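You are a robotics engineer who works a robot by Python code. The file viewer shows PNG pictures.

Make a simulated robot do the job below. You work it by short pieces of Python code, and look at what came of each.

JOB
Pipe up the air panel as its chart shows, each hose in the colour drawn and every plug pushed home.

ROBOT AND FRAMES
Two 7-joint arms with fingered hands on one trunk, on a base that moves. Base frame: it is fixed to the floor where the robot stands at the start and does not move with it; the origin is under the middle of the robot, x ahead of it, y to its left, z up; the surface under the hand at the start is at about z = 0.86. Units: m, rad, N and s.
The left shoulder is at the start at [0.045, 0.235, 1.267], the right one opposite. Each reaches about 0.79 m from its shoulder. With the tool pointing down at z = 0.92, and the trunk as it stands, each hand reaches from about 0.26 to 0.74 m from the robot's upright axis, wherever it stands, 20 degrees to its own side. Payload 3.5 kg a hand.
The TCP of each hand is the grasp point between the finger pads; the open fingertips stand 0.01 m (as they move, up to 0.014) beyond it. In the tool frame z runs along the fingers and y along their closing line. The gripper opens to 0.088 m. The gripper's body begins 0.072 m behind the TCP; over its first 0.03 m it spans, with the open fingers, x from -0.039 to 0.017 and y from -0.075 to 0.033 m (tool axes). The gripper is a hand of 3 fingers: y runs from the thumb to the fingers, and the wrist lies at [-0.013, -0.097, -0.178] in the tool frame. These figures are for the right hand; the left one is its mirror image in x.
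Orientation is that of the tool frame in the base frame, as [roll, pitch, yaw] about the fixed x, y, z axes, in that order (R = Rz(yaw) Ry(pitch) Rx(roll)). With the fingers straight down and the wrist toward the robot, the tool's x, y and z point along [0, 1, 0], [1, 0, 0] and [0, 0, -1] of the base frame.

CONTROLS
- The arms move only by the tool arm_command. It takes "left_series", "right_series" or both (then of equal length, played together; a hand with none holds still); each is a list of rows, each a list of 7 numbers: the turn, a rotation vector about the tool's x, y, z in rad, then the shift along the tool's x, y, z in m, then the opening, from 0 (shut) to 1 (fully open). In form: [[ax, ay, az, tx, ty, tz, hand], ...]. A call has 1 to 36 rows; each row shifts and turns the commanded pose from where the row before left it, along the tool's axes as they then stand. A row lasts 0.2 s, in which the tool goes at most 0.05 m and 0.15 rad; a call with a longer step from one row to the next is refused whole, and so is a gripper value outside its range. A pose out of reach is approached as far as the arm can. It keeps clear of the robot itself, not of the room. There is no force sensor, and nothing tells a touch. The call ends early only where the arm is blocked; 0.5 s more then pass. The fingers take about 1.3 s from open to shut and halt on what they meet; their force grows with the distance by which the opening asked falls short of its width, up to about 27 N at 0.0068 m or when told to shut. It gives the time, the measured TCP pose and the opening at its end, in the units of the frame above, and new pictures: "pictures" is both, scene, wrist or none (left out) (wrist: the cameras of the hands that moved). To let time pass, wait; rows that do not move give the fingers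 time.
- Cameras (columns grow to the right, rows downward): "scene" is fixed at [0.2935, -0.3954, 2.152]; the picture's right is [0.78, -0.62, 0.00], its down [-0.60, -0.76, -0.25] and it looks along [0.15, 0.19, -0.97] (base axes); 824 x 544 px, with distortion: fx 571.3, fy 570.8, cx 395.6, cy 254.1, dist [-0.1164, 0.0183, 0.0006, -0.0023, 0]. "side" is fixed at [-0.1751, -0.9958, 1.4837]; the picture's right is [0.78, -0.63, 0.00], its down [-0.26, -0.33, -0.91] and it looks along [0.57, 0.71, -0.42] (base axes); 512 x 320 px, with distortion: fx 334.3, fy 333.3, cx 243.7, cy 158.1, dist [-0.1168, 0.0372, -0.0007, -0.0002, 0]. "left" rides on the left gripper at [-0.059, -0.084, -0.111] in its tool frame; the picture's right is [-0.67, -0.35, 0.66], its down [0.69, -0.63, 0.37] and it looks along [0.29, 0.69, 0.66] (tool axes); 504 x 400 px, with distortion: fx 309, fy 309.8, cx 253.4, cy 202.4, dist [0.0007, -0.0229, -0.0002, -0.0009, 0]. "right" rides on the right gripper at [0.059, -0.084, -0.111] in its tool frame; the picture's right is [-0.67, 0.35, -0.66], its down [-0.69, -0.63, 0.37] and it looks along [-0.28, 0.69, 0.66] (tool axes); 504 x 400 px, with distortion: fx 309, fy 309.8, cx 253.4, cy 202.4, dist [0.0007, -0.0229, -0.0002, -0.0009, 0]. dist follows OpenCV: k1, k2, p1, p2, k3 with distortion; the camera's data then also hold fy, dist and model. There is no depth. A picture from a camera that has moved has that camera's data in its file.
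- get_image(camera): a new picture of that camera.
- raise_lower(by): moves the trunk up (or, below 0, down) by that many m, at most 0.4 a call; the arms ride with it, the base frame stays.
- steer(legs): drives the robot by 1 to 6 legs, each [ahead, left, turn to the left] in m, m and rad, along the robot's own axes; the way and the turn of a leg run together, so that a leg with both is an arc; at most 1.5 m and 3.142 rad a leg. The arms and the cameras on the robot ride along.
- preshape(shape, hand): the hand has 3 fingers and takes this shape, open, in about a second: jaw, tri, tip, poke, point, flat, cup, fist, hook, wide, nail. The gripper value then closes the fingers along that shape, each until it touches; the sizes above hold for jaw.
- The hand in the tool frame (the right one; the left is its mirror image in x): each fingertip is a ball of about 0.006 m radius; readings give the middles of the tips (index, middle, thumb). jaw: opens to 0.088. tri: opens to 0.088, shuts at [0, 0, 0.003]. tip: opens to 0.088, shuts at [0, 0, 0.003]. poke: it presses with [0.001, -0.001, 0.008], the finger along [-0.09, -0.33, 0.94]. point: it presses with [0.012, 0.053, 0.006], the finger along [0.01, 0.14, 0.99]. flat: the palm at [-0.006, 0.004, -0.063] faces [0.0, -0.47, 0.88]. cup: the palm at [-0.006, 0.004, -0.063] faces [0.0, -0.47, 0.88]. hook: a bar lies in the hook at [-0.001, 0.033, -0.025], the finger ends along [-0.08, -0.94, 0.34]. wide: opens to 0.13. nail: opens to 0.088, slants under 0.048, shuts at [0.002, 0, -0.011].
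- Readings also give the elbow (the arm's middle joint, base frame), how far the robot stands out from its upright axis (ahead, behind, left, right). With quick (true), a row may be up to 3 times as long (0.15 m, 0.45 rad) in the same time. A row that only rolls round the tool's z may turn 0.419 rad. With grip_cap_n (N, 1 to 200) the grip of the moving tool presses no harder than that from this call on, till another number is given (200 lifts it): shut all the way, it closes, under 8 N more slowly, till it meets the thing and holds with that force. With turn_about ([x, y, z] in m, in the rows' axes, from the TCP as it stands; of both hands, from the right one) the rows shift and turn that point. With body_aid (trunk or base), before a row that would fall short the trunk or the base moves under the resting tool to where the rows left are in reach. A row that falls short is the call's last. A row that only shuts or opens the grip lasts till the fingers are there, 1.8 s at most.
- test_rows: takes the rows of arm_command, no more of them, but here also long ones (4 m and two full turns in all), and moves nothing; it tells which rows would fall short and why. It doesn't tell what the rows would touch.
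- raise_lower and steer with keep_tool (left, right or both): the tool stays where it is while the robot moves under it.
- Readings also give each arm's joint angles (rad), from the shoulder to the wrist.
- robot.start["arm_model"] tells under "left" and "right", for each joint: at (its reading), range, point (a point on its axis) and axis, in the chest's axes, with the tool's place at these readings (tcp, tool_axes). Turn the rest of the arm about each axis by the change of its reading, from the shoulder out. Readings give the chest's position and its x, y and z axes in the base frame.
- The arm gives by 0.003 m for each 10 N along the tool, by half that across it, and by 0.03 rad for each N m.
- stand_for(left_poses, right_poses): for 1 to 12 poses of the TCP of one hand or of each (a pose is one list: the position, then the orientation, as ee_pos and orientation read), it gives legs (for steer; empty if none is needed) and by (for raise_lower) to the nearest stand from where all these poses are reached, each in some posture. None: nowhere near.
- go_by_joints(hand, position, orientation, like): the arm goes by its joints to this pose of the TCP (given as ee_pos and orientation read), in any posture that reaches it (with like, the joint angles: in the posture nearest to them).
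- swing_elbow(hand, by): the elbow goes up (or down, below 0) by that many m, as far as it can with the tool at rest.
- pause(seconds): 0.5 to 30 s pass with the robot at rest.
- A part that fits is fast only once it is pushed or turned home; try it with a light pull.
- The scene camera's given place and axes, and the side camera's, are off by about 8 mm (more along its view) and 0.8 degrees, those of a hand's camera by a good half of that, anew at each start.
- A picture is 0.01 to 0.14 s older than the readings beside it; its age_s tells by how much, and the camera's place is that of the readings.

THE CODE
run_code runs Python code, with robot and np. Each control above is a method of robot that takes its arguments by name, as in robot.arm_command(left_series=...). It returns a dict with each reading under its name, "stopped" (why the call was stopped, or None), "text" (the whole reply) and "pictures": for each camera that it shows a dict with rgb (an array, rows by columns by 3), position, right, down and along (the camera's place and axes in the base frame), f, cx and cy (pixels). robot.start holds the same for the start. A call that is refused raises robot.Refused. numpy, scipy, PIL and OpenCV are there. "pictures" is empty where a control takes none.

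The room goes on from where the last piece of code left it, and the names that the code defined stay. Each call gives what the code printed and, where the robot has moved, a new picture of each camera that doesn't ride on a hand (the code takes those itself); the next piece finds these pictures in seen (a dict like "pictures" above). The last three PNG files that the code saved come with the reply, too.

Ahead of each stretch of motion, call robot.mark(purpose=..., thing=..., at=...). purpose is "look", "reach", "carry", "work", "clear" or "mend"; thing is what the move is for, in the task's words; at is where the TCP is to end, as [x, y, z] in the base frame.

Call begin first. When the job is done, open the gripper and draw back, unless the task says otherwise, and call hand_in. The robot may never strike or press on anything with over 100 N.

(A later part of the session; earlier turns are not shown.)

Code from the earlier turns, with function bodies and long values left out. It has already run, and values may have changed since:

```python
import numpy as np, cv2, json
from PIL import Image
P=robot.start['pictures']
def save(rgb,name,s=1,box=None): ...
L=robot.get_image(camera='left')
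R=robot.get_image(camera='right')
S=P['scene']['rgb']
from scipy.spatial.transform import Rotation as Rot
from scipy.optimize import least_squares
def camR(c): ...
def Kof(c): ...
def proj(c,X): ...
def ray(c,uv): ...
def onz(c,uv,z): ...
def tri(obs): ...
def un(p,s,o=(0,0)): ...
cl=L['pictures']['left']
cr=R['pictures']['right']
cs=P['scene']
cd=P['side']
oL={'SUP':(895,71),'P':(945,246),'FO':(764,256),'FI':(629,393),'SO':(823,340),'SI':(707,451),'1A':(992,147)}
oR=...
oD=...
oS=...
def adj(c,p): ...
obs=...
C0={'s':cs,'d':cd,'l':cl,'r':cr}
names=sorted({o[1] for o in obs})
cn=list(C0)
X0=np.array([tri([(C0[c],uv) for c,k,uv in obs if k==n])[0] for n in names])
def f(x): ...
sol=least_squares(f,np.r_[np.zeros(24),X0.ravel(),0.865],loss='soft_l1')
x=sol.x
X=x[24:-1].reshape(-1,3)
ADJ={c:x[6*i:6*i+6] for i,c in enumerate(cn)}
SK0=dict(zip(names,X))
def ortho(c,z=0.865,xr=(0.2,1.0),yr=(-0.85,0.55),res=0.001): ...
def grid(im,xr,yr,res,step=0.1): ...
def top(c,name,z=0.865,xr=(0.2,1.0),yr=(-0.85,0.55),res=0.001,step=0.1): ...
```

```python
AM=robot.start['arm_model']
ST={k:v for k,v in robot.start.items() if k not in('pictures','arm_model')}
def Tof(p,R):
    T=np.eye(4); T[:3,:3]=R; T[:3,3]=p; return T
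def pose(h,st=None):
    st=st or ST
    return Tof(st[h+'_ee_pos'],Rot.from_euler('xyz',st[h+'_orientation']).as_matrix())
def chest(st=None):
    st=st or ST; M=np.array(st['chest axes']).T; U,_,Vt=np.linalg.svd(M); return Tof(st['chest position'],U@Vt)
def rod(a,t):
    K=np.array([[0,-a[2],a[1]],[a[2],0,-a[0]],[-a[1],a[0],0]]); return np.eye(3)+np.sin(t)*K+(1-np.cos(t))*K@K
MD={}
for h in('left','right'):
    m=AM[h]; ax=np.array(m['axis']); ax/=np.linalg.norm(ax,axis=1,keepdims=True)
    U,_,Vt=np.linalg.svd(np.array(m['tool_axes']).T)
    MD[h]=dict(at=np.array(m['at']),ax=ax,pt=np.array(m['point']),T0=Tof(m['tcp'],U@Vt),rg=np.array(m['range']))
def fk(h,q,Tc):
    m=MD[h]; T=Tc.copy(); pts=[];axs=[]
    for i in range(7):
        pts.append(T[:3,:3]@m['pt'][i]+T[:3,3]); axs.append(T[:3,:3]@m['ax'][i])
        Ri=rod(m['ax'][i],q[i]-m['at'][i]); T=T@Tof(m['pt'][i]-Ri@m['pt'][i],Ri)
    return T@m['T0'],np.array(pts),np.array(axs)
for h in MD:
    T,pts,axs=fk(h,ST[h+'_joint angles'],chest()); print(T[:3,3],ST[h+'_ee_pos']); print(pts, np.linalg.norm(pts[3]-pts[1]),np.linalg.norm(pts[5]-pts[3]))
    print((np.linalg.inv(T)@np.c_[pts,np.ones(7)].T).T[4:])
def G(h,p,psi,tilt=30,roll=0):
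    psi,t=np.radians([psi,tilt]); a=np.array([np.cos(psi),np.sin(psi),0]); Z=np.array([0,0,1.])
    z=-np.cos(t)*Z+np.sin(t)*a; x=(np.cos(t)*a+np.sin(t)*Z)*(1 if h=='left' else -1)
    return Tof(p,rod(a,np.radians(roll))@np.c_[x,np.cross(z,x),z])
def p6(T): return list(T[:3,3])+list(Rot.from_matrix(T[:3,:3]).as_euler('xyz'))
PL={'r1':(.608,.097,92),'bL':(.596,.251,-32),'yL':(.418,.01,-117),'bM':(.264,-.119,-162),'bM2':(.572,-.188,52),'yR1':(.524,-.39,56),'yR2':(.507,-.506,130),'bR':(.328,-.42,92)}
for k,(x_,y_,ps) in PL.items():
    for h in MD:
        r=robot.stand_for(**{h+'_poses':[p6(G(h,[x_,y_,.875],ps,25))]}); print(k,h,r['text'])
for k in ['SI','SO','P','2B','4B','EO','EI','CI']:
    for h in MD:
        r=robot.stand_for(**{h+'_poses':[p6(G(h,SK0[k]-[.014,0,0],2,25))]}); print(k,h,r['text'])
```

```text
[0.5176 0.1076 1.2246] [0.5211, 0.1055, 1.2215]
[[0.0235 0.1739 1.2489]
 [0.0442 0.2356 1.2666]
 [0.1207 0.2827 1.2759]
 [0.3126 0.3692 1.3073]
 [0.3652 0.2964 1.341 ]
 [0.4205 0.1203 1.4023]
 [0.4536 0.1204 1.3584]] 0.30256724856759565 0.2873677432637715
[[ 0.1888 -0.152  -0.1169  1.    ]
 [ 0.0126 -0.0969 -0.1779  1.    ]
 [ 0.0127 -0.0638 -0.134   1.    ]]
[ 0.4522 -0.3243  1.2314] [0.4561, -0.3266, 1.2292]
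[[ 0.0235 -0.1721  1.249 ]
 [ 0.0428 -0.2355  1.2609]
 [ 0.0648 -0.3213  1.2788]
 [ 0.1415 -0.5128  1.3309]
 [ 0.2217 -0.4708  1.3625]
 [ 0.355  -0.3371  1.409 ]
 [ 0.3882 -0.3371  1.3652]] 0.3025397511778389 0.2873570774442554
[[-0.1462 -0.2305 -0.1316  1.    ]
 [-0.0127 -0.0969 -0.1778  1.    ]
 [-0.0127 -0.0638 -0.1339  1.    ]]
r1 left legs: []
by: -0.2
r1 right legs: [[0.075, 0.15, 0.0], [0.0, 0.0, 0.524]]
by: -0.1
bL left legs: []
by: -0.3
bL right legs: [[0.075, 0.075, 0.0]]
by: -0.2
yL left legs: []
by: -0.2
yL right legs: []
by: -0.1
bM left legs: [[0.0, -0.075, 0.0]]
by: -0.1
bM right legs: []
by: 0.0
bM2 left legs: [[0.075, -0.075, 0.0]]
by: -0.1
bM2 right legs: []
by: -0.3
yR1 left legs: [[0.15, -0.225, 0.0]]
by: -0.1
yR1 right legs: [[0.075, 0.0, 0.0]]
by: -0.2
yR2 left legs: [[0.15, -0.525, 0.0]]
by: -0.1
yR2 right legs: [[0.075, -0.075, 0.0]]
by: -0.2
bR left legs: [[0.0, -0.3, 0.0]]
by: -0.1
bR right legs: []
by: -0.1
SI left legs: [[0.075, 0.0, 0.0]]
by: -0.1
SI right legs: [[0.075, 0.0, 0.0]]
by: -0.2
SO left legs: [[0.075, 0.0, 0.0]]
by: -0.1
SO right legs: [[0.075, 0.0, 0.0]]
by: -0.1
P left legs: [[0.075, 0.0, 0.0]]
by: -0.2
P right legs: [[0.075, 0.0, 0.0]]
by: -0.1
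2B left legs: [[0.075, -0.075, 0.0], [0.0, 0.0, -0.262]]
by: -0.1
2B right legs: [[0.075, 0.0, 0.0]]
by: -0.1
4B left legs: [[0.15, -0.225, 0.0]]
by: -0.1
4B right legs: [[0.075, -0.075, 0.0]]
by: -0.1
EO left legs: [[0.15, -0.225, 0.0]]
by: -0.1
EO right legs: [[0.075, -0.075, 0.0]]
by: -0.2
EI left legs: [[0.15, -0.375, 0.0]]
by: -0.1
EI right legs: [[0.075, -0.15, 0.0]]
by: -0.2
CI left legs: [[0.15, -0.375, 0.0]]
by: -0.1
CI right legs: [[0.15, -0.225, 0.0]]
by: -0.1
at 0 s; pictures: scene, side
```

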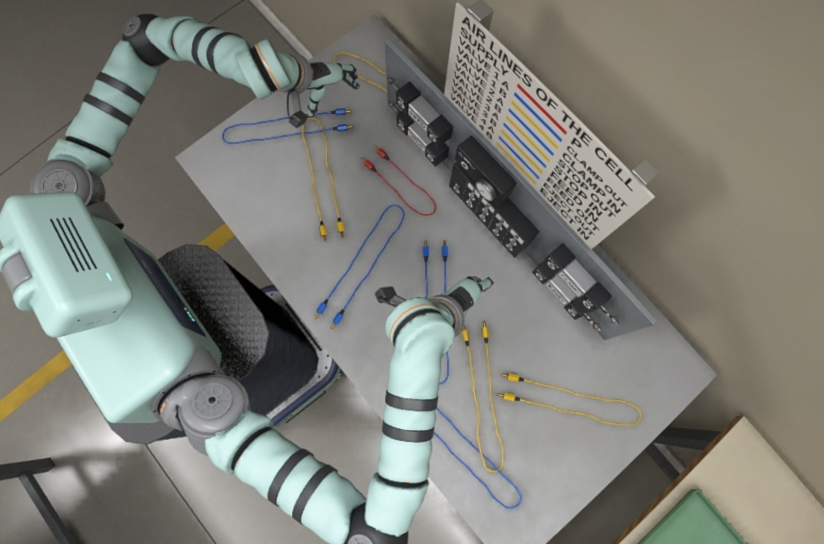

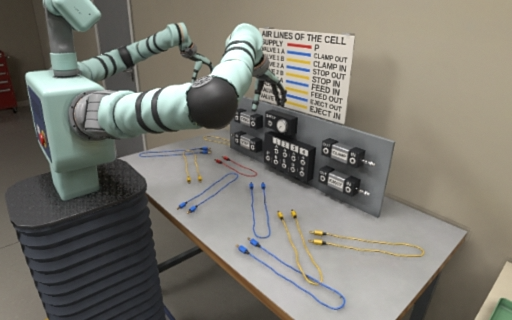

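```python
cs2=adj(cs,ADJ['s']); cd2=adj(cd,ADJ['d'])
def draw(c,segs,s=3,box=None,name='a.png',col=(255,0,255)):
    im=np.asarray(c['rgb']).astype(np.uint8); 
    if box is None: box=(0,0,im.shape[1],im.shape[0])
    im=np.array(Image.fromarray(im).crop(box).resize((int((box[2]-box[0])*s),int((box[3]-box[1])*s)),Image.LANCZOS))
    for sg in segs:
        sg=np.atleast_2d(sg)
        if np.any((sg-c['position'])@c['along']<0.01): continue
        uv=(proj(c,sg)-box[:2]+.5)*s-.5
        if len(uv)==1: cv2.drawMarker(im,tuple(np.round(uv[0]).astype(int).tolist()),col,cv2.MARKER_CROSS,9,1)
        else: cv2.polylines(im,[np.round(uv*16).astype(np.int32)],False,col,1,cv2.LINE_AA,4)
    if name: save(im,name)
    return im
def boxs(x0,x1,y0,y1,z):
    return np.array([[x0,y0,z],[x1,y0,z],[x1,y1,z],[x0,y1,z],[x0,y0,z]])
segs=[boxs(-.14,.14,-.15,.15,z) for z in(1.0,)]+[np.array([[.2,.41,.865],[.235,-.8,.865]])]
draw(cs2,segs,3,(0,180,400,500),'a.png'); draw(cd2,segs,4,(0,100,280,320),'b.png')
print('panel top R',tri([(cs2,un((1062,402),3,(300,190))),(cd2,un((1020,660),5,(190,10)))]))
print('panel bot R',tri([(cs2,un((916,447),3,(300,190))),(cd2,un((940,1036),5,(190,10)))]))
print('panel bot L',onz(adj(cl,ADJ['l']),un((633,527),2),.865))
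print('chart TR',tri([(cs2,un((938,788),4,(420,0))),(cd2,un((822,131),5,(190,10)))]))
print('chart TL',tri([(cs2,un((146,12),4,(420,0))),(cd2,un((348,92),5,(190,10)))]))
```

```text
panel top R (array([ 0.7311, -0.5754,  1.1312]), [array([0.9, 0.2]), array([-0.6,  0.1])])
panel bot R (array([ 0.7316, -0.5746,  0.8651]), [array([0.4, 0.1]), array([-0.3,  0. ])])
panel bot L [[0.7055 0.1976 0.865 ]]
chart TR (array([ 0.7328, -0.3962,  1.4162]), [array([-0.3, -0.1]), array([ 0.2, -0. ])])
chart TL (array([0.7182, 0.0179, 1.4174]), [array([0.3, 0. ]), array([-0.1,  0. ])])
at 0 s; pictures: a.png, b.png
```

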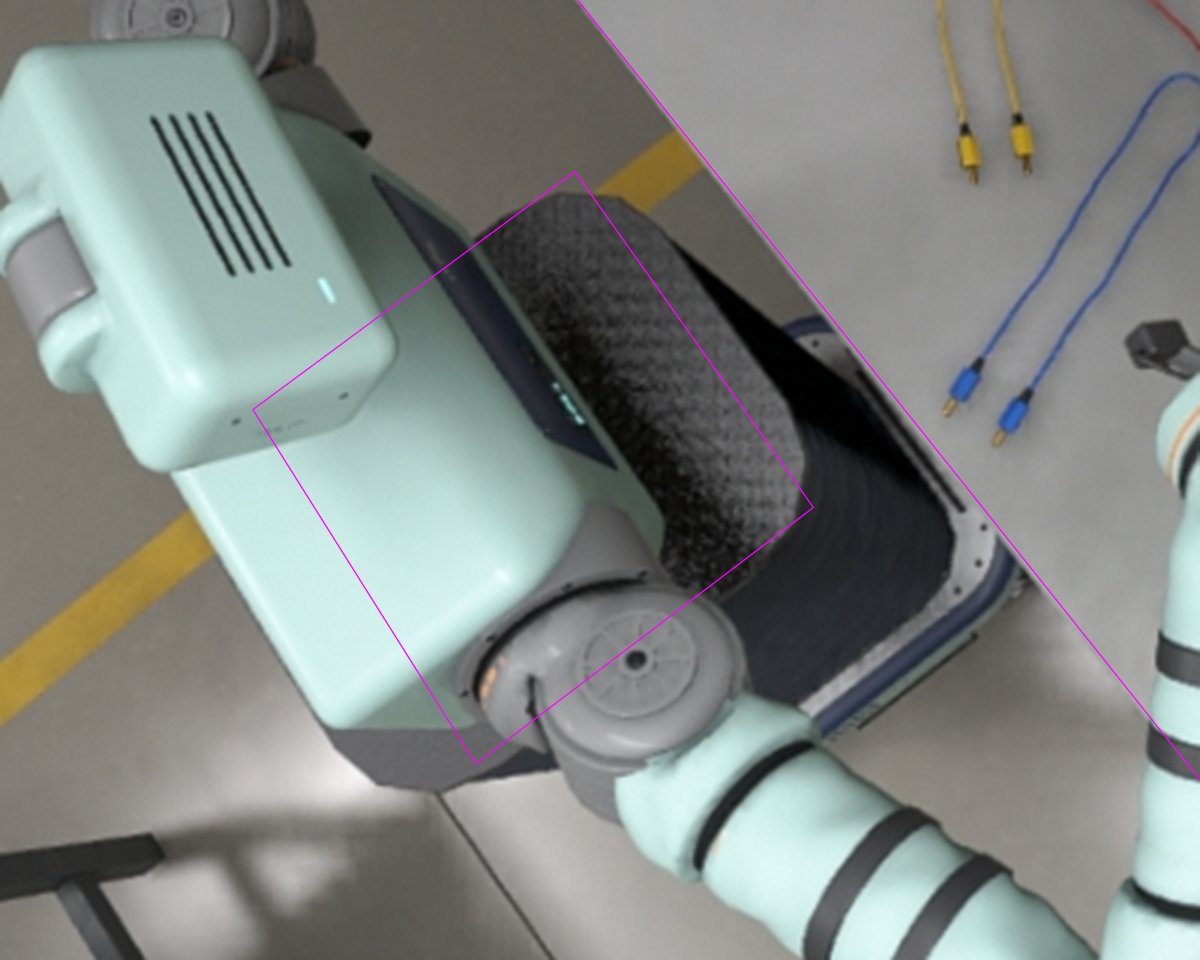

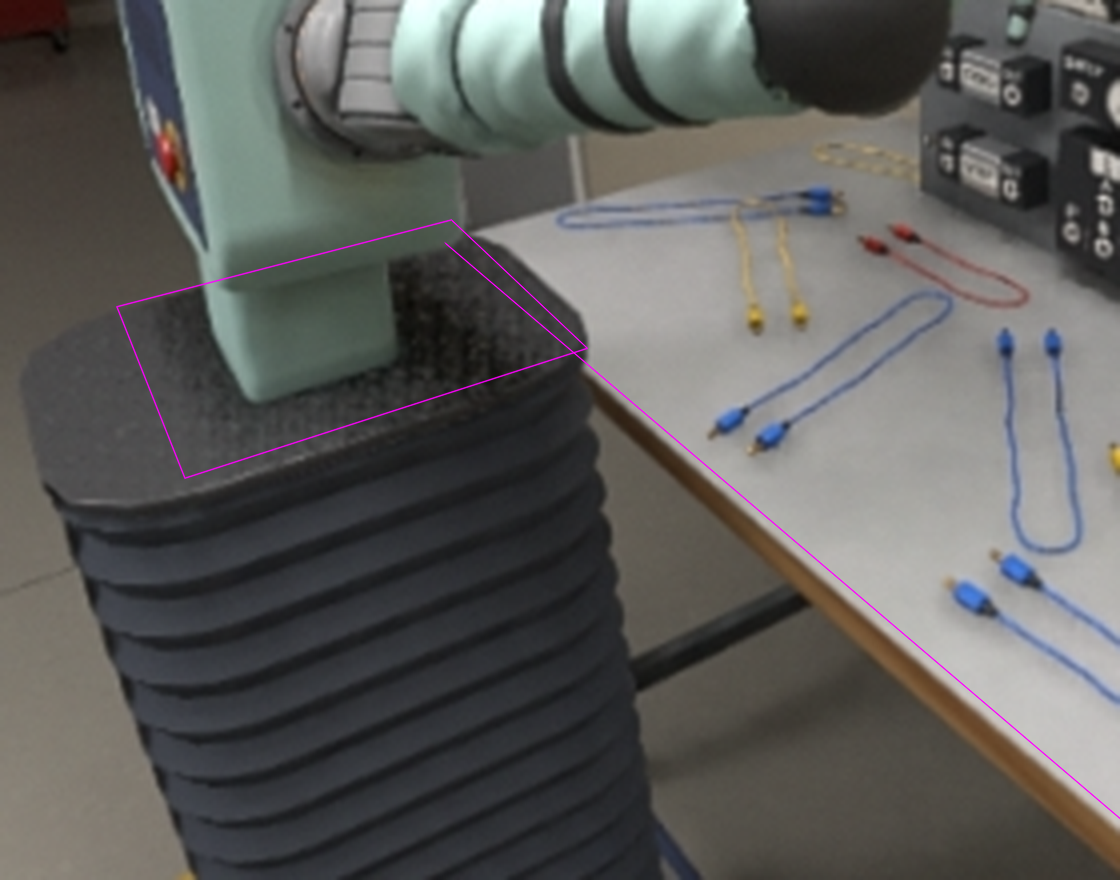

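```python
VIEWS=[]
def upd(r):
    for k,v in r.items():
        if k in ST and k!='pictures': ST[k]=v
    return r
def addview(cam,c,tag=''):
    d=dict(c); d['cam']=cam; d['tag']=tag; d['t']=ST['time']
    if cam in('left','right'): d['T']=pose(cam); d['tips']=np.array(ST[cam+'_fingertips'])
    VIEWS.append(d); return d
def snap(cam,tag=''):
    return addview(cam,robot.get_image(camera=cam)['pictures'][cam],tag)
addview('left',cl,'start'); addview('right',cr,'start')
robot.mark(purpose='reach',thing='red hose plug',at=[0.521,0.105,1.07])
r=upd(robot.raise_lower(by=-0.15)); print(r['text'])
a=snap('left'); b=snap('right'); save(a['rgb'],'l.png',2); save(b['rgb'],'r.png',2)
```

```text
time: 2.4
left_ee_pos: [0.5175, 0.1059, 1.0739]
left_orientation: [3.14, -0.005, 1.573]
left_opening: 0.0877
left_shape: jaw
left_fingertips: [[-0.0045, 0.0492, 0.0015], [0.0091, 0.0505, 0.0029], [0.0002, -0.0493, 0.0001]]
left_joint angles: [1.979, 1.094, -1.244, 1.972, 1.923, -1.82, 1.909]
left_elbow: [0.3286, 0.392, 1.2209]
right_ee_pos: [0.4525, -0.3262, 1.0799]
right_orientation: [-3.138, 0.002, 1.572]
right_opening: 0.0875
right_shape: jaw
right_fingertips: [[0.0052, 0.0492, 0.0018], [-0.0091, 0.0501, 0.0025], [0.0, -0.0499, 0.0004]]
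right_joint angles: [1.223, 1.841, -0.543, 2.168, -2.002, 1.569, -2.791]
right_elbow: [0.1429, -0.5197, 1.1912]
trunk travel left (down, up): [-0.175, 0.28]
robot x, y, heading: [0.0033, 0.0025, 0.003]
stands out: [0.582, 0.23, 0.448, 0.593]
chest position: [0.0341, -0.0014, 1.0947]
chest axes: [[0.9784, 0.0001, -0.2069], [0.0, 1.0, 0.0007], [0.2069, -0.0007, 0.9784]]
at 2 s; pictures: scene, side, l.png, r.png
```

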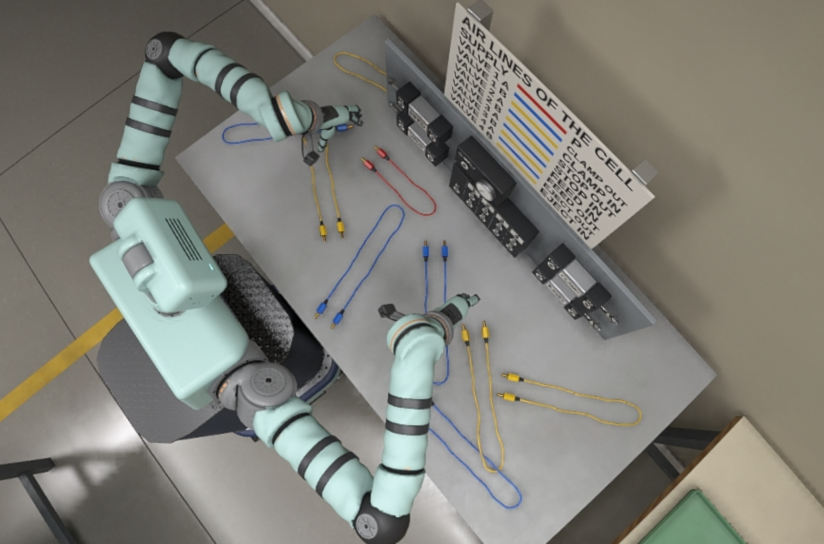

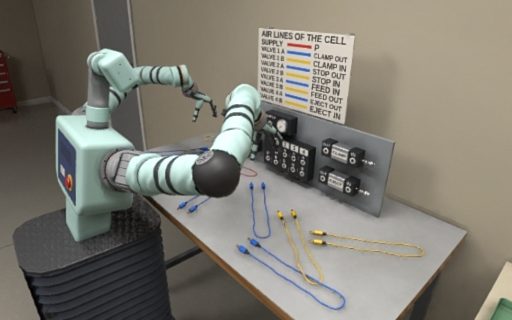

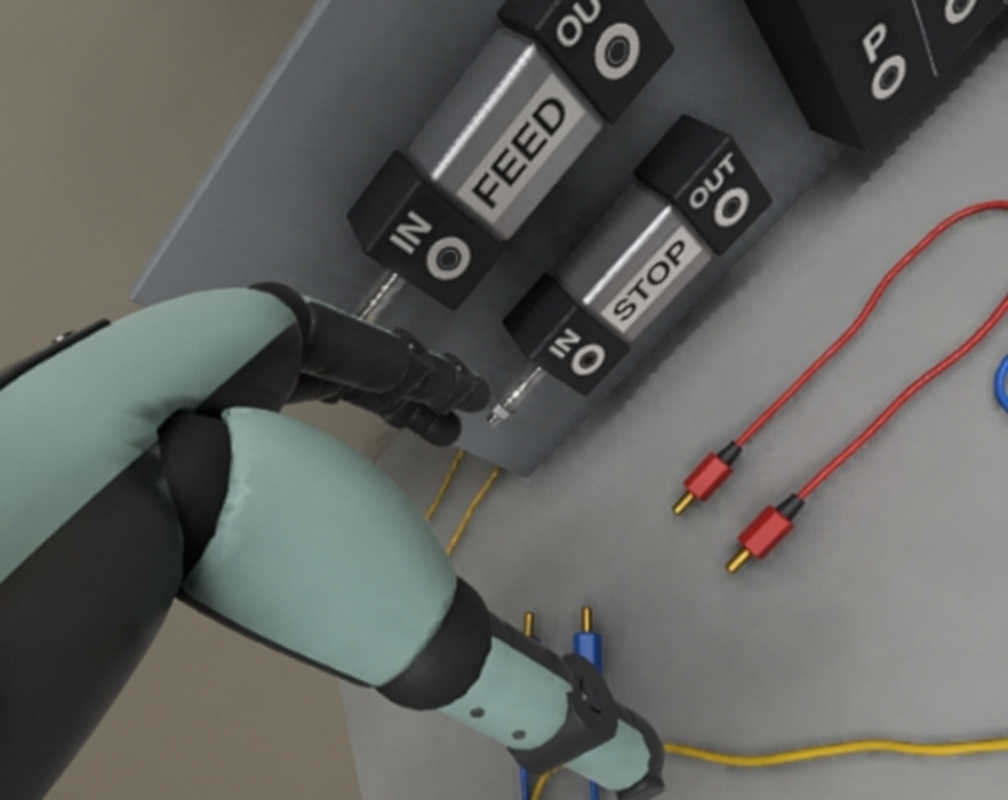

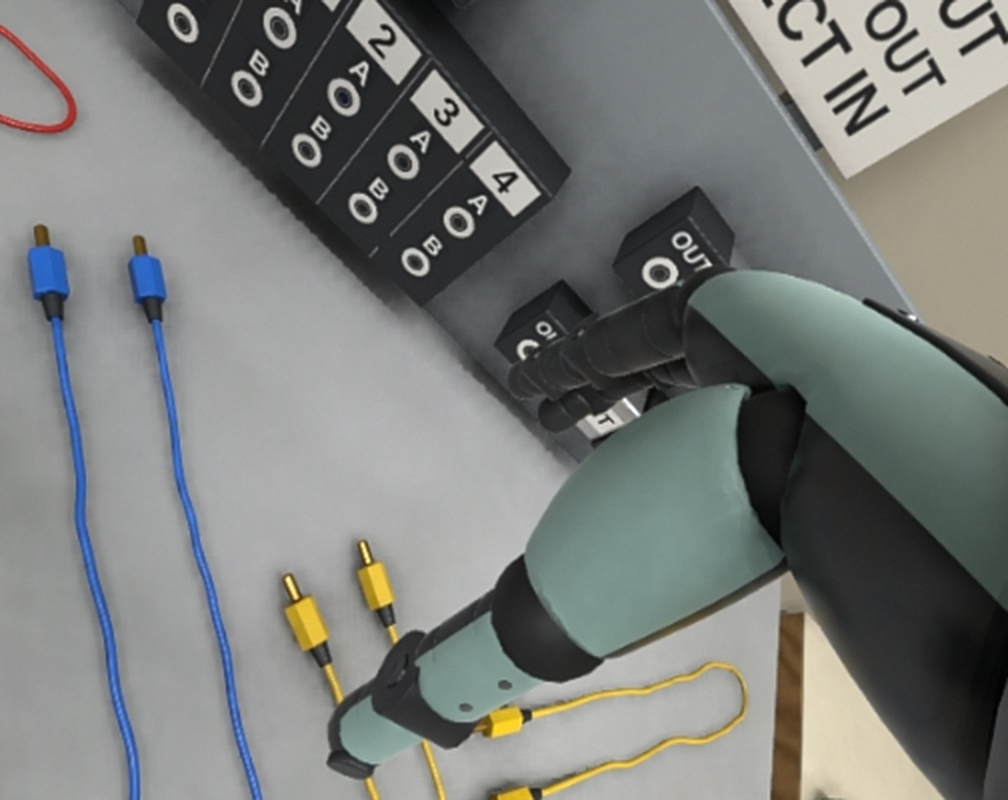

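```python
PSI=np.radians(1.9)
def pax(psi=None):
    psi=PSI if psi is None else psi
    n=np.array([np.cos(psi),np.sin(psi),0]); u=np.array([np.sin(psi),-np.cos(psi),0]); return n,u,np.array([0,0,1.])
def cal(v):
    return adj(v,ADJ[{'left':'l','right':'r','scene':'s','side':'d'}[v['cam']]])
def patch(c,X,e1,e2,half=0.016,res=0.0002):
    g=np.arange(-half,half+res/2,res); A,B=np.meshgrid(g,-g)
    uv=proj(c,X+A.reshape(-1,1)*e1+B.reshape(-1,1)*e2).reshape(len(g),len(g),2).astype(np.float32)
    return cv2.remap(np.ascontiguousarray(c['rgb']).astype(np.float32),uv[...,0],uv[...,1],cv2.INTER_CUBIC).clip(0,255)
n_,u_,w_=pax()
ims=[patch(cal(VIEWS[2]),SK0[k],u_,w_,0.02,0.00015) for k in['FO','FI','SO','P']]
ims2=[patch(cal(VIEWS[3]),SK0[k],u_,w_,0.02,0.00015) for k in['2A','3A','4B','CO']]
save(np.vstack([np.hstack(ims),np.hstack(ims2)]),'a.png')
c=cal(VIEWS[2]); 
save(np.hstack([patch(c,SK0[k],np.array([0,-1,0]),np.array([1,0,0]),0.045,0.00015) for k in['r1','r2']]),'b.png')
save(c['rgb'],'c.png',8,(325,210,415,295))
```

```text
at 2 s; pictures: a.png, b.png, c.png
```

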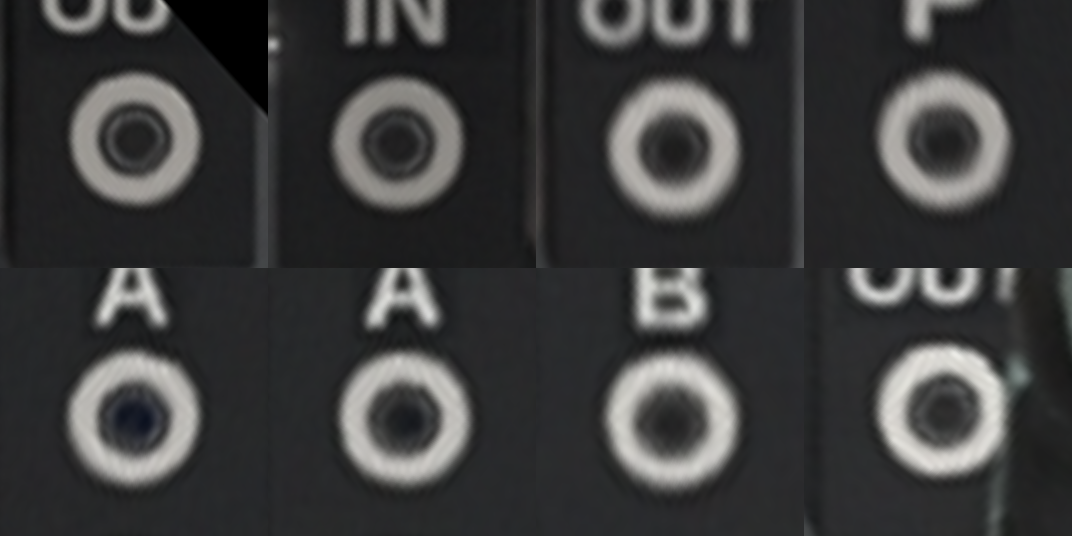

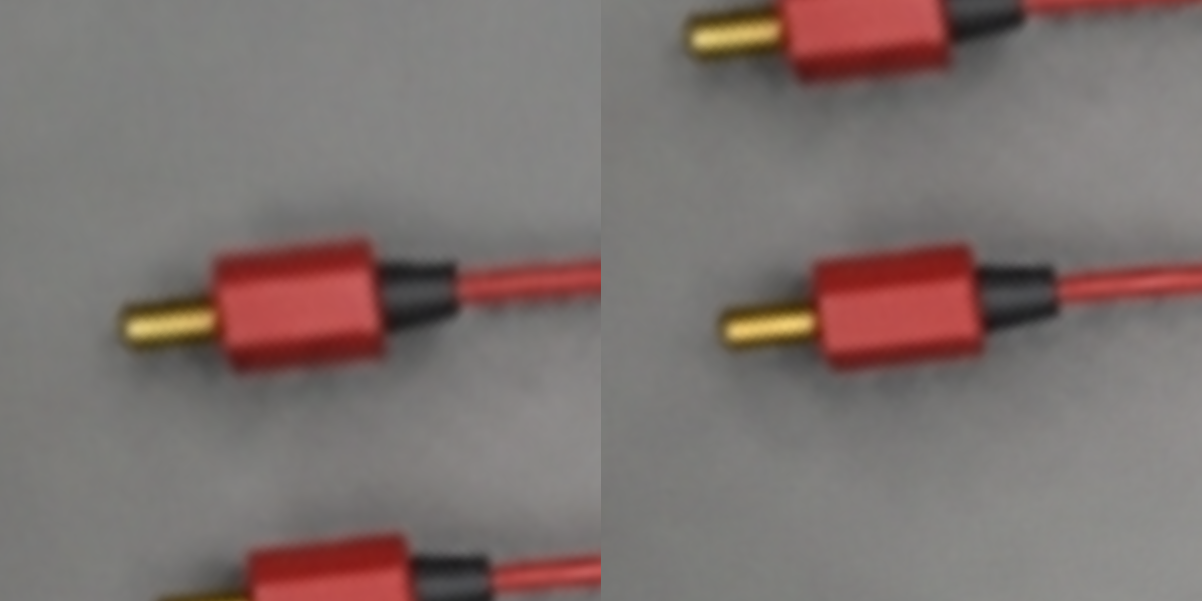

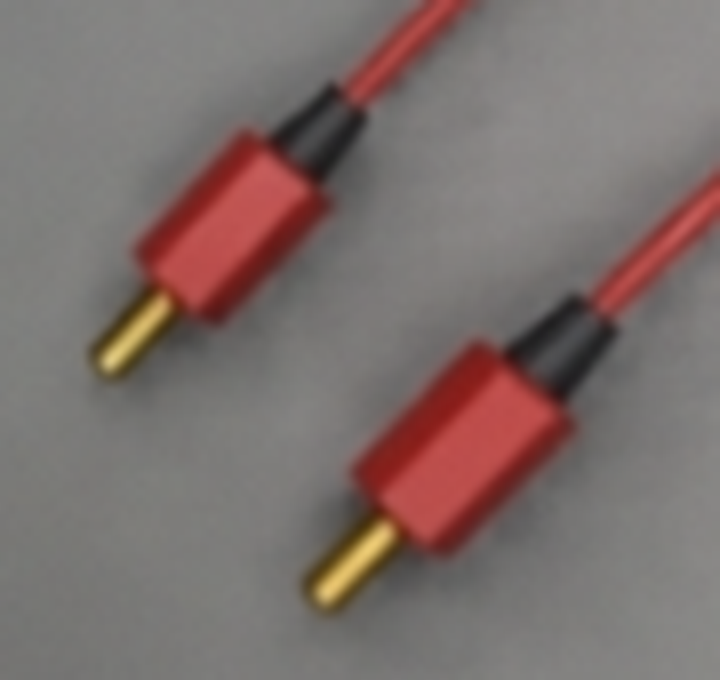

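```python
from scipy.special import erf
SOCK=['SUP','P','1A','1B','2A','2B','3A','3B','4A','4B','CO','CI','EO','EI','FO','FI','SO','SI']
SK={k:SK0[k].copy() for k in SOCK}
def gray(c): return np.asarray(c['rgb'],np.float32).mean(2)
def pixplane(c,uv,X,n):
    d=ray(c,uv); t=((X-c['position'])@n)/(d@n); return c['position']+d*t[:,None]
def findring(c,X,search=0.006,minscore=0.8):
    n,u,w=pax(); H,W=c['rgb'].shape[:2]
    if (X-c['position'])@c['along']<0.03: return None
    q=proj(c,X+0.012*np.array([u,-u,w,-w]))
    if q.min()<1 or q[:,0].max()>W-2 or q[:,1].max()>H-2: return None
    res=0.0004; pt=patch(c,X,u,w,0.012+search,res).mean(2).astype(np.float32)
    g=np.arange(-0.012,0.012+res/2,res); rr=np.hypot(*np.meshgrid(g,g))
    tp=cv2.GaussianBlur(((rr>.0055)&(rr<.01)).astype(np.float32),(0,0),1.5)
    m=cv2.matchTemplate(pt,tp,cv2.TM_CCOEFF_NORMED); _,sc,_,loc=cv2.minMaxLoc(m)
    if sc<minscore: return None
    X1=X+u*(loc[0]*res-search)-w*(loc[1]*res-search)
    q=proj(c,X1+0.016*np.array([u,-u,w,-w])); x0,y0=np.maximum(q.min(0).astype(int),0); x1,y1=np.minimum(q.max(0).astype(int)+2,[W,H])
    uu,vv=np.meshgrid(np.arange(x0,x1),np.arange(y0,y1)); px=np.c_[uu.ravel(),vv.ravel()]
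    Q=pixplane(c,px,X1,n)-X1; ab=np.c_[Q@u,Q@w]; k=np.hypot(*ab.T)<0.0122; ab=ab[k]; I=gray(c)[px[k,1],px[k,0]]
    J=(proj(c,X1+1e-3*np.array([u,w]))-proj(c,X1)).T/1e-3; Ji=np.linalg.inv(J)
    def f(p):
        d=ab-p[:2]*1e-3; r=np.hypot(*d.T)+1e-9; s=np.linalg.norm((d/r[:,None])@Ji,axis=1)*p[2]*1.414
        co=.5*(1+erf((p[3]*1e-3-r)/s)); ci=.5*(1+erf((p[4]*1e-3-r)/s))
        A=np.c_[1-co,co-ci,ci]; a=np.linalg.lstsq(A,I,rcond=None)[0]; return (A@a-I)/max(a[1]-a[0],10)
    s=least_squares(f,[0,0,.7,10,5.5],loss='soft_l1',f_scale=.08,bounds=([-3,-3,.3,9,4],[3,3,3,11.5,7]))
    X2=X1+u*s.x[0]*1e-3+w*s.x[1]*1e-3
    return dict(uv=proj(c,X2)[0],X=X2,score=sc,rms=s.fun.std(),ro=s.x[3],ri=s.x[4],sig=s.x[2])
def rings(v,keys=None,search=0.006,pr=True,minscore=0.85):
    c=cal(v); v['rings']={}
    for k in keys or [k for k in SOCK if k not in USED]:
        r=findring(c,SK[k],search,minscore)
        if r and r['rms']<0.11:
            v['rings'][k]=r['uv']
            if pr: print(v['cam'],k,'d(mm)',np.round((r['X']-SK[k])*1e3,2),'sc %.2f rms %.3f ro %.2f ri %.2f sig %.2f'%(r['score'],r['rms'],r['ro'],r['ri'],r['sig']))
USED=set()
for v in VIEWS: print('--'); rings(v)
vs=addview('scene',seen['scene']); vd=addview('side',seen['side'])
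print('--'); rings(vd,minscore=.7); rings(vs,minscore=.7)
```

```text
--
left SUP d(mm) [ 0.01 -0.38  0.33] sc 0.98 rms 0.047 ro 9.64 ri 5.56 sig 0.74
left P d(mm) [ 0.   -0.1  -0.08] sc 0.95 rms 0.045 ro 9.00 ri 7.00 sig 1.26
left FO d(mm) [ 0.   -0.06 -0.3 ] sc 0.98 rms 0.043 ro 9.73 ri 5.45 sig 0.78
left FI d(mm) [-0.    0.09  0.12] sc 0.97 rms 0.029 ro 9.00 ri 7.00 sig 3.00
left SO d(mm) [ 0.01 -0.43 -0.86] sc 0.96 rms 0.040 ro 9.00 ri 7.00 sig 1.74
left SI d(mm) [ 0.03 -0.83  1.39] sc 0.94 rms 0.040 ro 9.00 ri 7.00 sig 1.59
--
right SUP d(mm) [ 0.   -0.03  0.05] sc 0.97 rms 0.059 ro 9.59 ri 5.68 sig 0.61
right P d(mm) [ 0.   -0.01  0.12] sc 0.96 rms 0.045 ro 9.00 ri 7.00 sig 1.77
right 1A d(mm) [ 0.01 -0.34  0.43] sc 0.97 rms 0.038 ro 9.00 ri 7.00 sig 2.24
right 1B d(mm) [-0.02  0.69  0.04] sc 0.97 rms 0.038 ro 9.00 ri 7.00 sig 1.98
right 2A d(mm) [-0.    0.11 -0.91] sc 0.97 rms 0.042 ro 9.00 ri 6.49 sig 0.97
right 2B d(mm) [ 0.02 -0.51 -1.14] sc 0.97 rms 0.038 ro 9.00 ri 7.00 sig 1.95
right 3A d(mm) [ 0.01 -0.17 -1.25] sc 0.96 rms 0.032 ro 9.00 ri 7.00 sig 2.35
right 3B d(mm) [ 0.   -0.01 -1.19] sc 0.96 rms 0.033 ro 9.00 ri 7.00 sig 1.88
right 4A d(mm) [-0.01  0.38 -0.18] sc 0.96 rms 0.030 ro 9.00 ri 7.00 sig 2.29
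right 4B d(mm) [-0.    0.1  -1.06] sc 0.96 rms 0.032 ro 9.00 ri 7.00 sig 1.73
right CO d(mm) [-0.01  0.26 -0.46] sc 0.97 rms 0.020 ro 9.00 ri 7.00 sig 3.00
right EO d(mm) [-0.02  0.54  1.13] sc 0.96 rms 0.029 ro 9.00 ri 7.00 sig 1.80
right EI d(mm) [-0.01  0.29 -0.36] sc 0.95 rms 0.035 ro 9.00 ri 7.00 sig 1.32
--
left P d(mm) [ 0.03 -0.91 -1.05] sc 0.98 rms 0.048 ro 9.74 ri 5.54 sig 0.73
left FO d(mm) [ 0.01 -0.17 -0.79] sc 0.97 rms 0.057 ro 9.65 ri 5.67 sig 0.62
left FI d(mm) [-0.02  0.54 -1.43] sc 0.97 rms 0.050 ro 9.64 ri 5.68 sig 0.66
left SO d(mm) [ 0.02 -0.69 -2.18] sc 0.98 rms 0.047 ro 9.69 ri 5.48 sig 0.79
left SI d(mm) [ 0.02 -0.48 -0.07] sc 0.98 rms 0.039 ro 9.69 ri 5.52 sig 0.88
--
right P d(mm) [-0.01  0.43 -1.83] sc 0.97 rms 0.059 ro 9.66 ri 5.60 sig 0.59
right 1A d(mm) [ 0.01 -0.26 -0.96] sc 0.97 rms 0.057 ro 9.66 ri 5.72 sig 0.52
right 1B d(mm) [-0.03  0.79 -2.19] sc 0.97 rms 0.054 ro 9.61 ri 5.60 sig 0.63
right 2A d(mm) [ 0.   -0.05 -2.47] sc 0.98 rms 0.055 ro 9.66 ri 5.61 sig 0.62
right 2B d(mm) [ 0.02 -0.61 -2.39] sc 0.98 rms 0.052 ro 9.65 ri 5.64 sig 0.66
right 3A d(mm) [ 0.01 -0.39 -2.54] sc 0.98 rms 0.047 ro 9.67 ri 5.61 sig 0.58
right 3B d(mm) [ 0.01 -0.33 -2.78] sc 0.98 rms 0.024 ro 9.00 ri 7.00 sig 3.00
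right 4A d(mm) [ 0.   -0.14 -1.89] sc 0.97 rms 0.021 ro 9.00 ri 7.00 sig 3.00
right 4B d(mm) [ 0.01 -0.34 -2.86] sc 0.98 rms 0.020 ro 9.00 ri 7.00 sig 3.00
right CO d(mm) [ 0.03 -0.85 -1.28] sc 0.97 rms 0.068 ro 9.69 ri 5.72 sig 0.63
--
side 1B d(mm) [ 0.   -0.03 -0.73] sc 0.71 rms 0.044 ro 9.00 ri 7.00 sig 0.92
side 2A d(mm) [ 0.01 -0.38  0.15] sc 0.73 rms 0.024 ro 9.00 ri 7.00 sig 1.14
side 3A d(mm) [-0.03  0.97 -0.16] sc 0.75 rms 0.011 ro 9.00 ri 7.00 sig 1.61
side 3B d(mm) [-0.02  0.59 -0.02] sc 0.75 rms 0.013 ro 9.00 ri 7.00 sig 1.42
side 4A d(mm) [-0.01  0.41  0.06] sc 0.75 rms 0.013 ro 9.00 ri 7.00 sig 1.42
side 4B d(mm) [-0.01  0.42 -0.14] sc 0.72 rms 0.019 ro 9.00 ri 7.00 sig 1.49
side CO d(mm) [-0.    0.13  0.53] sc 0.82 rms 0.014 ro 9.00 ri 7.00 sig 1.73
side CI d(mm) [ 0.01 -0.17 -0.31] sc 0.87 rms 0.010 ro 9.00 ri 7.00 sig 2.31
side EO d(mm) [ 0.03 -0.96  0.89] sc 0.83 rms 0.012 ro 9.00 ri 7.00 sig 1.60
side EI d(mm) [ 0.   -0.07  0.39] sc 0.84 rms 0.012 ro 9.00 ri 7.00 sig 1.67
scene SUP d(mm) [ 0.01 -0.25  0.25] sc 0.76 rms 0.058 ro 9.00 ri 7.00 sig 0.87
scene 1A d(mm) [-0.    0.12 -1.1 ] sc 0.73 rms 0.045 ro 9.00 ri 7.00 sig 0.74
scene 2A d(mm) [-0.01  0.32 -2.05] sc 0.72 rms 0.065 ro 9.00 ri 7.00 sig 0.60
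scene CO d(mm) [-0.03  1.03 -2.69] sc 0.76 rms 0.054 ro 9.00 ri 7.00 sig 0.82
scene CI d(mm) [-0.06  1.89 -0.61] sc 0.77 rms 0.051 ro 9.00 ri 7.00 sig 0.87
scene EO d(mm) [-0.03  0.79  1.64] sc 0.72 rms 0.050 ro 9.00 ri 7.00 sig 0.79
at 2 s; pictures: none, as the robot has not moved
```

```python
def findring(c,X,search=0.006,minscore=0.8):
    n,u,w=pax(); H,W=c['rgb'].shape[:2]
    if (X-c['position'])@c['along']<0.03: return None
    q=proj(c,X+0.012*np.array([u,-u,w,-w]))
    if q.min()<1 or q[:,0].max()>W-2 or q[:,1].max()>H-2: return None
    res=0.0004; pt=patch(c,X,u,w,0.012+search,res).mean(2).astype(np.float32)
    g=np.arange(-0.012,0.012+res/2,res); rr=np.hypot(*np.meshgrid(g,g))
    tp=cv2.GaussianBlur(((rr>.0055)&(rr<.0097)).astype(np.float32),(0,0),1.5)
    m=cv2.matchTemplate(pt,tp,cv2.TM_CCOEFF_NORMED); _,sc,_,loc=cv2.minMaxLoc(m)
    if sc<minscore: return None
    X1=X+u*(loc[0]*res-search)-w*(loc[1]*res-search)
    q=proj(c,X1+0.016*np.array([u,-u,w,-w])); x0,y0=np.maximum(q.min(0).astype(int),0); x1,y1=np.minimum(q.max(0).astype(int)+2,[W,H])
    uu,vv=np.meshgrid(np.arange(x0,x1),np.arange(y0,y1)); px=np.c_[uu.ravel(),vv.ravel()]
    Q=pixplane(c,px,X1,n)-X1; ab=np.c_[Q@u,Q@w]; k=np.hypot(*ab.T)<0.012; ab=ab[k]; I=gray(c)[px[k,1],px[k,0]]
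    J=(proj(c,X1+1e-3*np.array([u,w]))-proj(c,X1)).T/1e-3; Ji=np.linalg.inv(J); amp=np.percentile(I,90)-np.percentile(I,10)
    def f(p):
        d=ab-p[:2]*1e-3; r=np.hypot(*d.T)+1e-9; s=p[2]*1.414/np.linalg.norm((d/r[:,None])@np.linalg.inv(Ji).T,axis=1)*0+np.linalg.norm((d/r[:,None])@Ji,axis=1)*p[2]*1.414
        co=.5*(1+erf((p[3]*1e-3-r)/s)); ci=.5*(1+erf((p[4]*1e-3-r)/s))
        A=np.c_[1-co,co-ci,ci]; a=np.linalg.lstsq(A,I,rcond=None)[0]; return np.r_[(A@a-I)/amp,(p[3]-9.68)*.5,(p[4]-5.58)*.5]
    s=least_squares(f,[0.01,0.01,.7,9.68,5.58],loss='soft_l1',f_scale=.1,bounds=([-3,-3,.3,9,5],[3,3,1.5,10.5,6.2]))
    X2=X1+u*s.x[0]*1e-3+w*s.x[1]*1e-3
    return dict(uv=proj(c,X2)[0],X=X2,score=sc,rms=s.fun.std(),ro=s.x[3],ri=s.x[4],sig=s.x[2])
for v in VIEWS[:4]: rings(v,pr=False)
rings(vd,minscore=.6,pr=False); rings(vs,minscore=.6,pr=False)
print([len(v['rings']) for v in VIEWS])
# ---- plug model: origin body centre, a toward pin
BL,AF,PR,PLN,BT=0.024,0.015,0.003,0.015,0.012
def plugframe(a,roll):
    a=a/np.linalg.norm(a); s=np.cross([0,0,1.],a)
    if np.linalg.norm(s)<1e-3: s=np.array([0,1.,0])
    s/=np.linalg.norm(s); return np.c_[a,s,np.cross(a,s)]@rod(np.array([1.,0,0]),roll)
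def plugparts(dims=None):
    bl,af,pr,pl,bt=dims if dims is not None else (BL,AF,PR,PLN,BT)
    t=np.arange(6)*np.pi/3; hx=np.c_[np.cos(t),np.sin(t)]*af/np.sqrt(3)
    F=np.c_[np.full(6,bl/2),hx]; B=np.c_[np.full(6,-bl/2),hx]
    t=np.arange(16)*np.pi/8; ci=np.c_[np.cos(t),np.sin(t)]
    rg=lambda x,r:np.c_[np.full(16,x),ci*r]
    pin=np.vstack([rg(bl/2,pr),rg(bl/2+pl-.0015,pr),rg(bl/2+pl,pr-.001)]); boot=np.vstack([rg(-bl/2,.0052),rg(-bl/2-bt,.0036)])
    return F,B,pin,boot
def plugsegs(T):
    F,B,pin,boot=plugparts(); W=lambda p:p@T[:3,:3].T+T[:3,3]
    sg=[W(np.vstack([F,F[:1]])),W(np.vstack([B,B[:1]]))]+[W(np.array([F[i],B[i]])) for i in range(6)]
    sg+=[W(np.vstack([pin[16:32],pin[16:17]])),W(np.vstack([boot[16:],boot[16:17]])),W(np.array([[BL/2,0,0],[BL/2+PLN,0,0]]))]
    return sg
def polycov(poly,px,sig):
    # soft coverage of convex polygon
    h=cv2.convexHull(poly.astype(np.float32),returnPoints=False).ravel(); p=poly[h]
    if len(p)<3: return np.zeros(len(px))
    e=np.roll(p,-1,0)-p; L_=np.linalg.norm(e,axis=1); k=L_>1e-6; e=e[k]/L_[k,None]; p=p[k]; nn=np.c_[e[:,1],-e[:,0]]
    if np.mean(((p.mean(0)-p)*nn).sum(1))>0: nn=-nn
    d=px@nn.T-(p*nn).sum(1)
    return .5*(1-erf(d.max(1)/(1.414*sig)))
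def plugcov(c,T,px,sig=.65,dims=None):
    F,B,pin,boot=plugparts(dims); W=lambda p:p@T[:3,:3].T+T[:3,3]; cam=(c['position']-T[:3,3])@T[:3,:3]
    f,b=proj(c,W(F)),proj(c,W(B)); body=polycov(np.vstack([f,b]),px,sig); faces=[]
    for i in range(6):
        j=(i+1)%6; m=(F[i]+F[j])/2; nrm=np.array([0,m[1],m[2]])
        faces.append(polycov(np.array([f[i],f[j],b[j],b[i]]),px,sig) if (cam-m)@nrm>0 else np.zeros(len(px)))
    front=cam[0]>F[0,0]; back=cam[0]<B[0,0]
    faces.append(polycov(f,px,sig) if front else polycov(b,px,sig) if back else np.zeros(len(px)))
    faces=np.array(faces)+1e-6; faces=faces/faces.sum(0)*body
    pc=polycov(proj(c,W(pin)),px,sig); bc=polycov(proj(c,W(boot)),px,sig)
    if front: faces*=1-pc
    else: pc=pc*(1-body)
    if back: faces*=1-bc
    else: bc=bc*(1-body)
    return faces,pc,bc
def chroma(rgb):
    rgb=np.asarray(rgb,float); return np.stack([rgb[...,0]-rgb[...,1],(rgb[...,0]+rgb[...,1])/2-rgb[...,2]],-1)
def plugpix(c,T,m=4):
    F,B,pin,boot=plugparts(); W=lambda p:p@T[:3,:3].T+T[:3,3]; H,Wd=c['rgb'].shape[:2]
    q=proj(c,W(np.vstack([F,B,pin,boot[:16]]))); mk=np.zeros((H,Wd),np.uint8)
    cv2.fillConvexPoly(mk,cv2.convexHull(np.round(q).astype(np.int32)),1); mk=cv2.dilate(mk,cv2.getStructuringElement(2,(2*m+1,2*m+1)))
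    if c.get('occ') is not None: mk[c['occ']]=0
    y,x=np.nonzero(mk); return np.c_[x,y].astype(float)
def plugres(c,T,px,dims=None,lw=0.35):
    fa,pc,bc=plugcov(c,T,px,dims=dims); I=np.asarray(c['rgb'],float)[px[:,1].astype(int),px[:,0].astype(int)]
    bg=np.clip(1-fa.sum(0)-pc-bc,0,1); z=(px-px.mean(0))/(px.std(0)+1e-6)
    A=np.c_[fa.T,pc,bc,bg,bg*z[:,0],bg*z[:,1]]; Y=np.c_[chroma(I),I.mean(1)*lw]
    a=np.linalg.solve(A.T@A+1e-3*np.eye(A.shape[1]),A.T@Y); return ((A@a-Y)/8).ravel()
def Tplug(p,psi,pitch=0,roll=0):
    a=np.array([np.cos(psi)*np.cos(pitch),np.sin(psi)*np.cos(pitch),np.sin(pitch)]); return Tof(p,plugframe(a,roll))
def fittable(cs_,p,psi,freez=False,it=3,roll=0,dims=False):
    x=np.r_[np.array(p)*1e3,psi,BL*1e3,AF*1e3,PR*1e3,PLN*1e3]; idx=[0,1,3]+([2] if freez else [])+([4,5,6,7] if dims else [])
    mk=lambda x:Tplug(x[:3]*1e-3,np.radians(x[3]),0,roll)
    for i in range(it):
        pxs=[plugpix(c,mk(x),5 if i==0 else 3) for c in cs_]
        def f(y):
            z=x.copy(); z[idx]+=y; return np.concatenate([plugres(c,mk(z),px,np.r_[z[4:]*1e-3,BT]) for c,px in zip(cs_,pxs)])
        s=least_squares(lambda y:f(y-1),np.ones(len(idx)),diff_step=.02,loss='soft_l1',max_nfev=25); x[idx]+=s.x-1
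    return x,s.fun.std(),mk(x)
for k,ps in(('r1',97),('r2',97)):
    x,e,T=fittable([cal(VIEWS[0]),cal(VIEWS[2])],SK0[k],ps,True,dims=True); print(k,x,e)
for k,ps in(('b1',52),('y1',56),('y2',56)):
    x,e,T=fittable([cal(VIEWS[1]),cal(VIEWS[3])],SK0[k],ps,True,dims=True); print(k,x,e)
draw(cal(VIEWS[3]),plugsegs(T),10,(120,265,210,345))
```

```text
[6, 13, 5, 10, 0, 0]
r1 [611.5003  98.0276 864.8737  97.9363  24.6286  14.0406   2.5408  14.8539] 0.8810060222004026
r2 [567.6922  93.0504 862.9029  98.1319  24.5541  13.8771   2.4802  15.2247] 0.8520814295601097
b1 [ 575.5803 -187.7288  862.838    52.7837   24.694    13.2512    2.8935   15.2637] 0.8189127201499095
y1 [ 526.5114 -393.2456  862.3795   56.0523   24.2122   14.5052    2.635    14.7622] 0.942161997622892
y2 [ 486.8144 -371.2207  860.8829   62.7965   23.9218   14.4007    2.533    14.8609] 0.873385821764177
at 2 s; pictures: a.png
```

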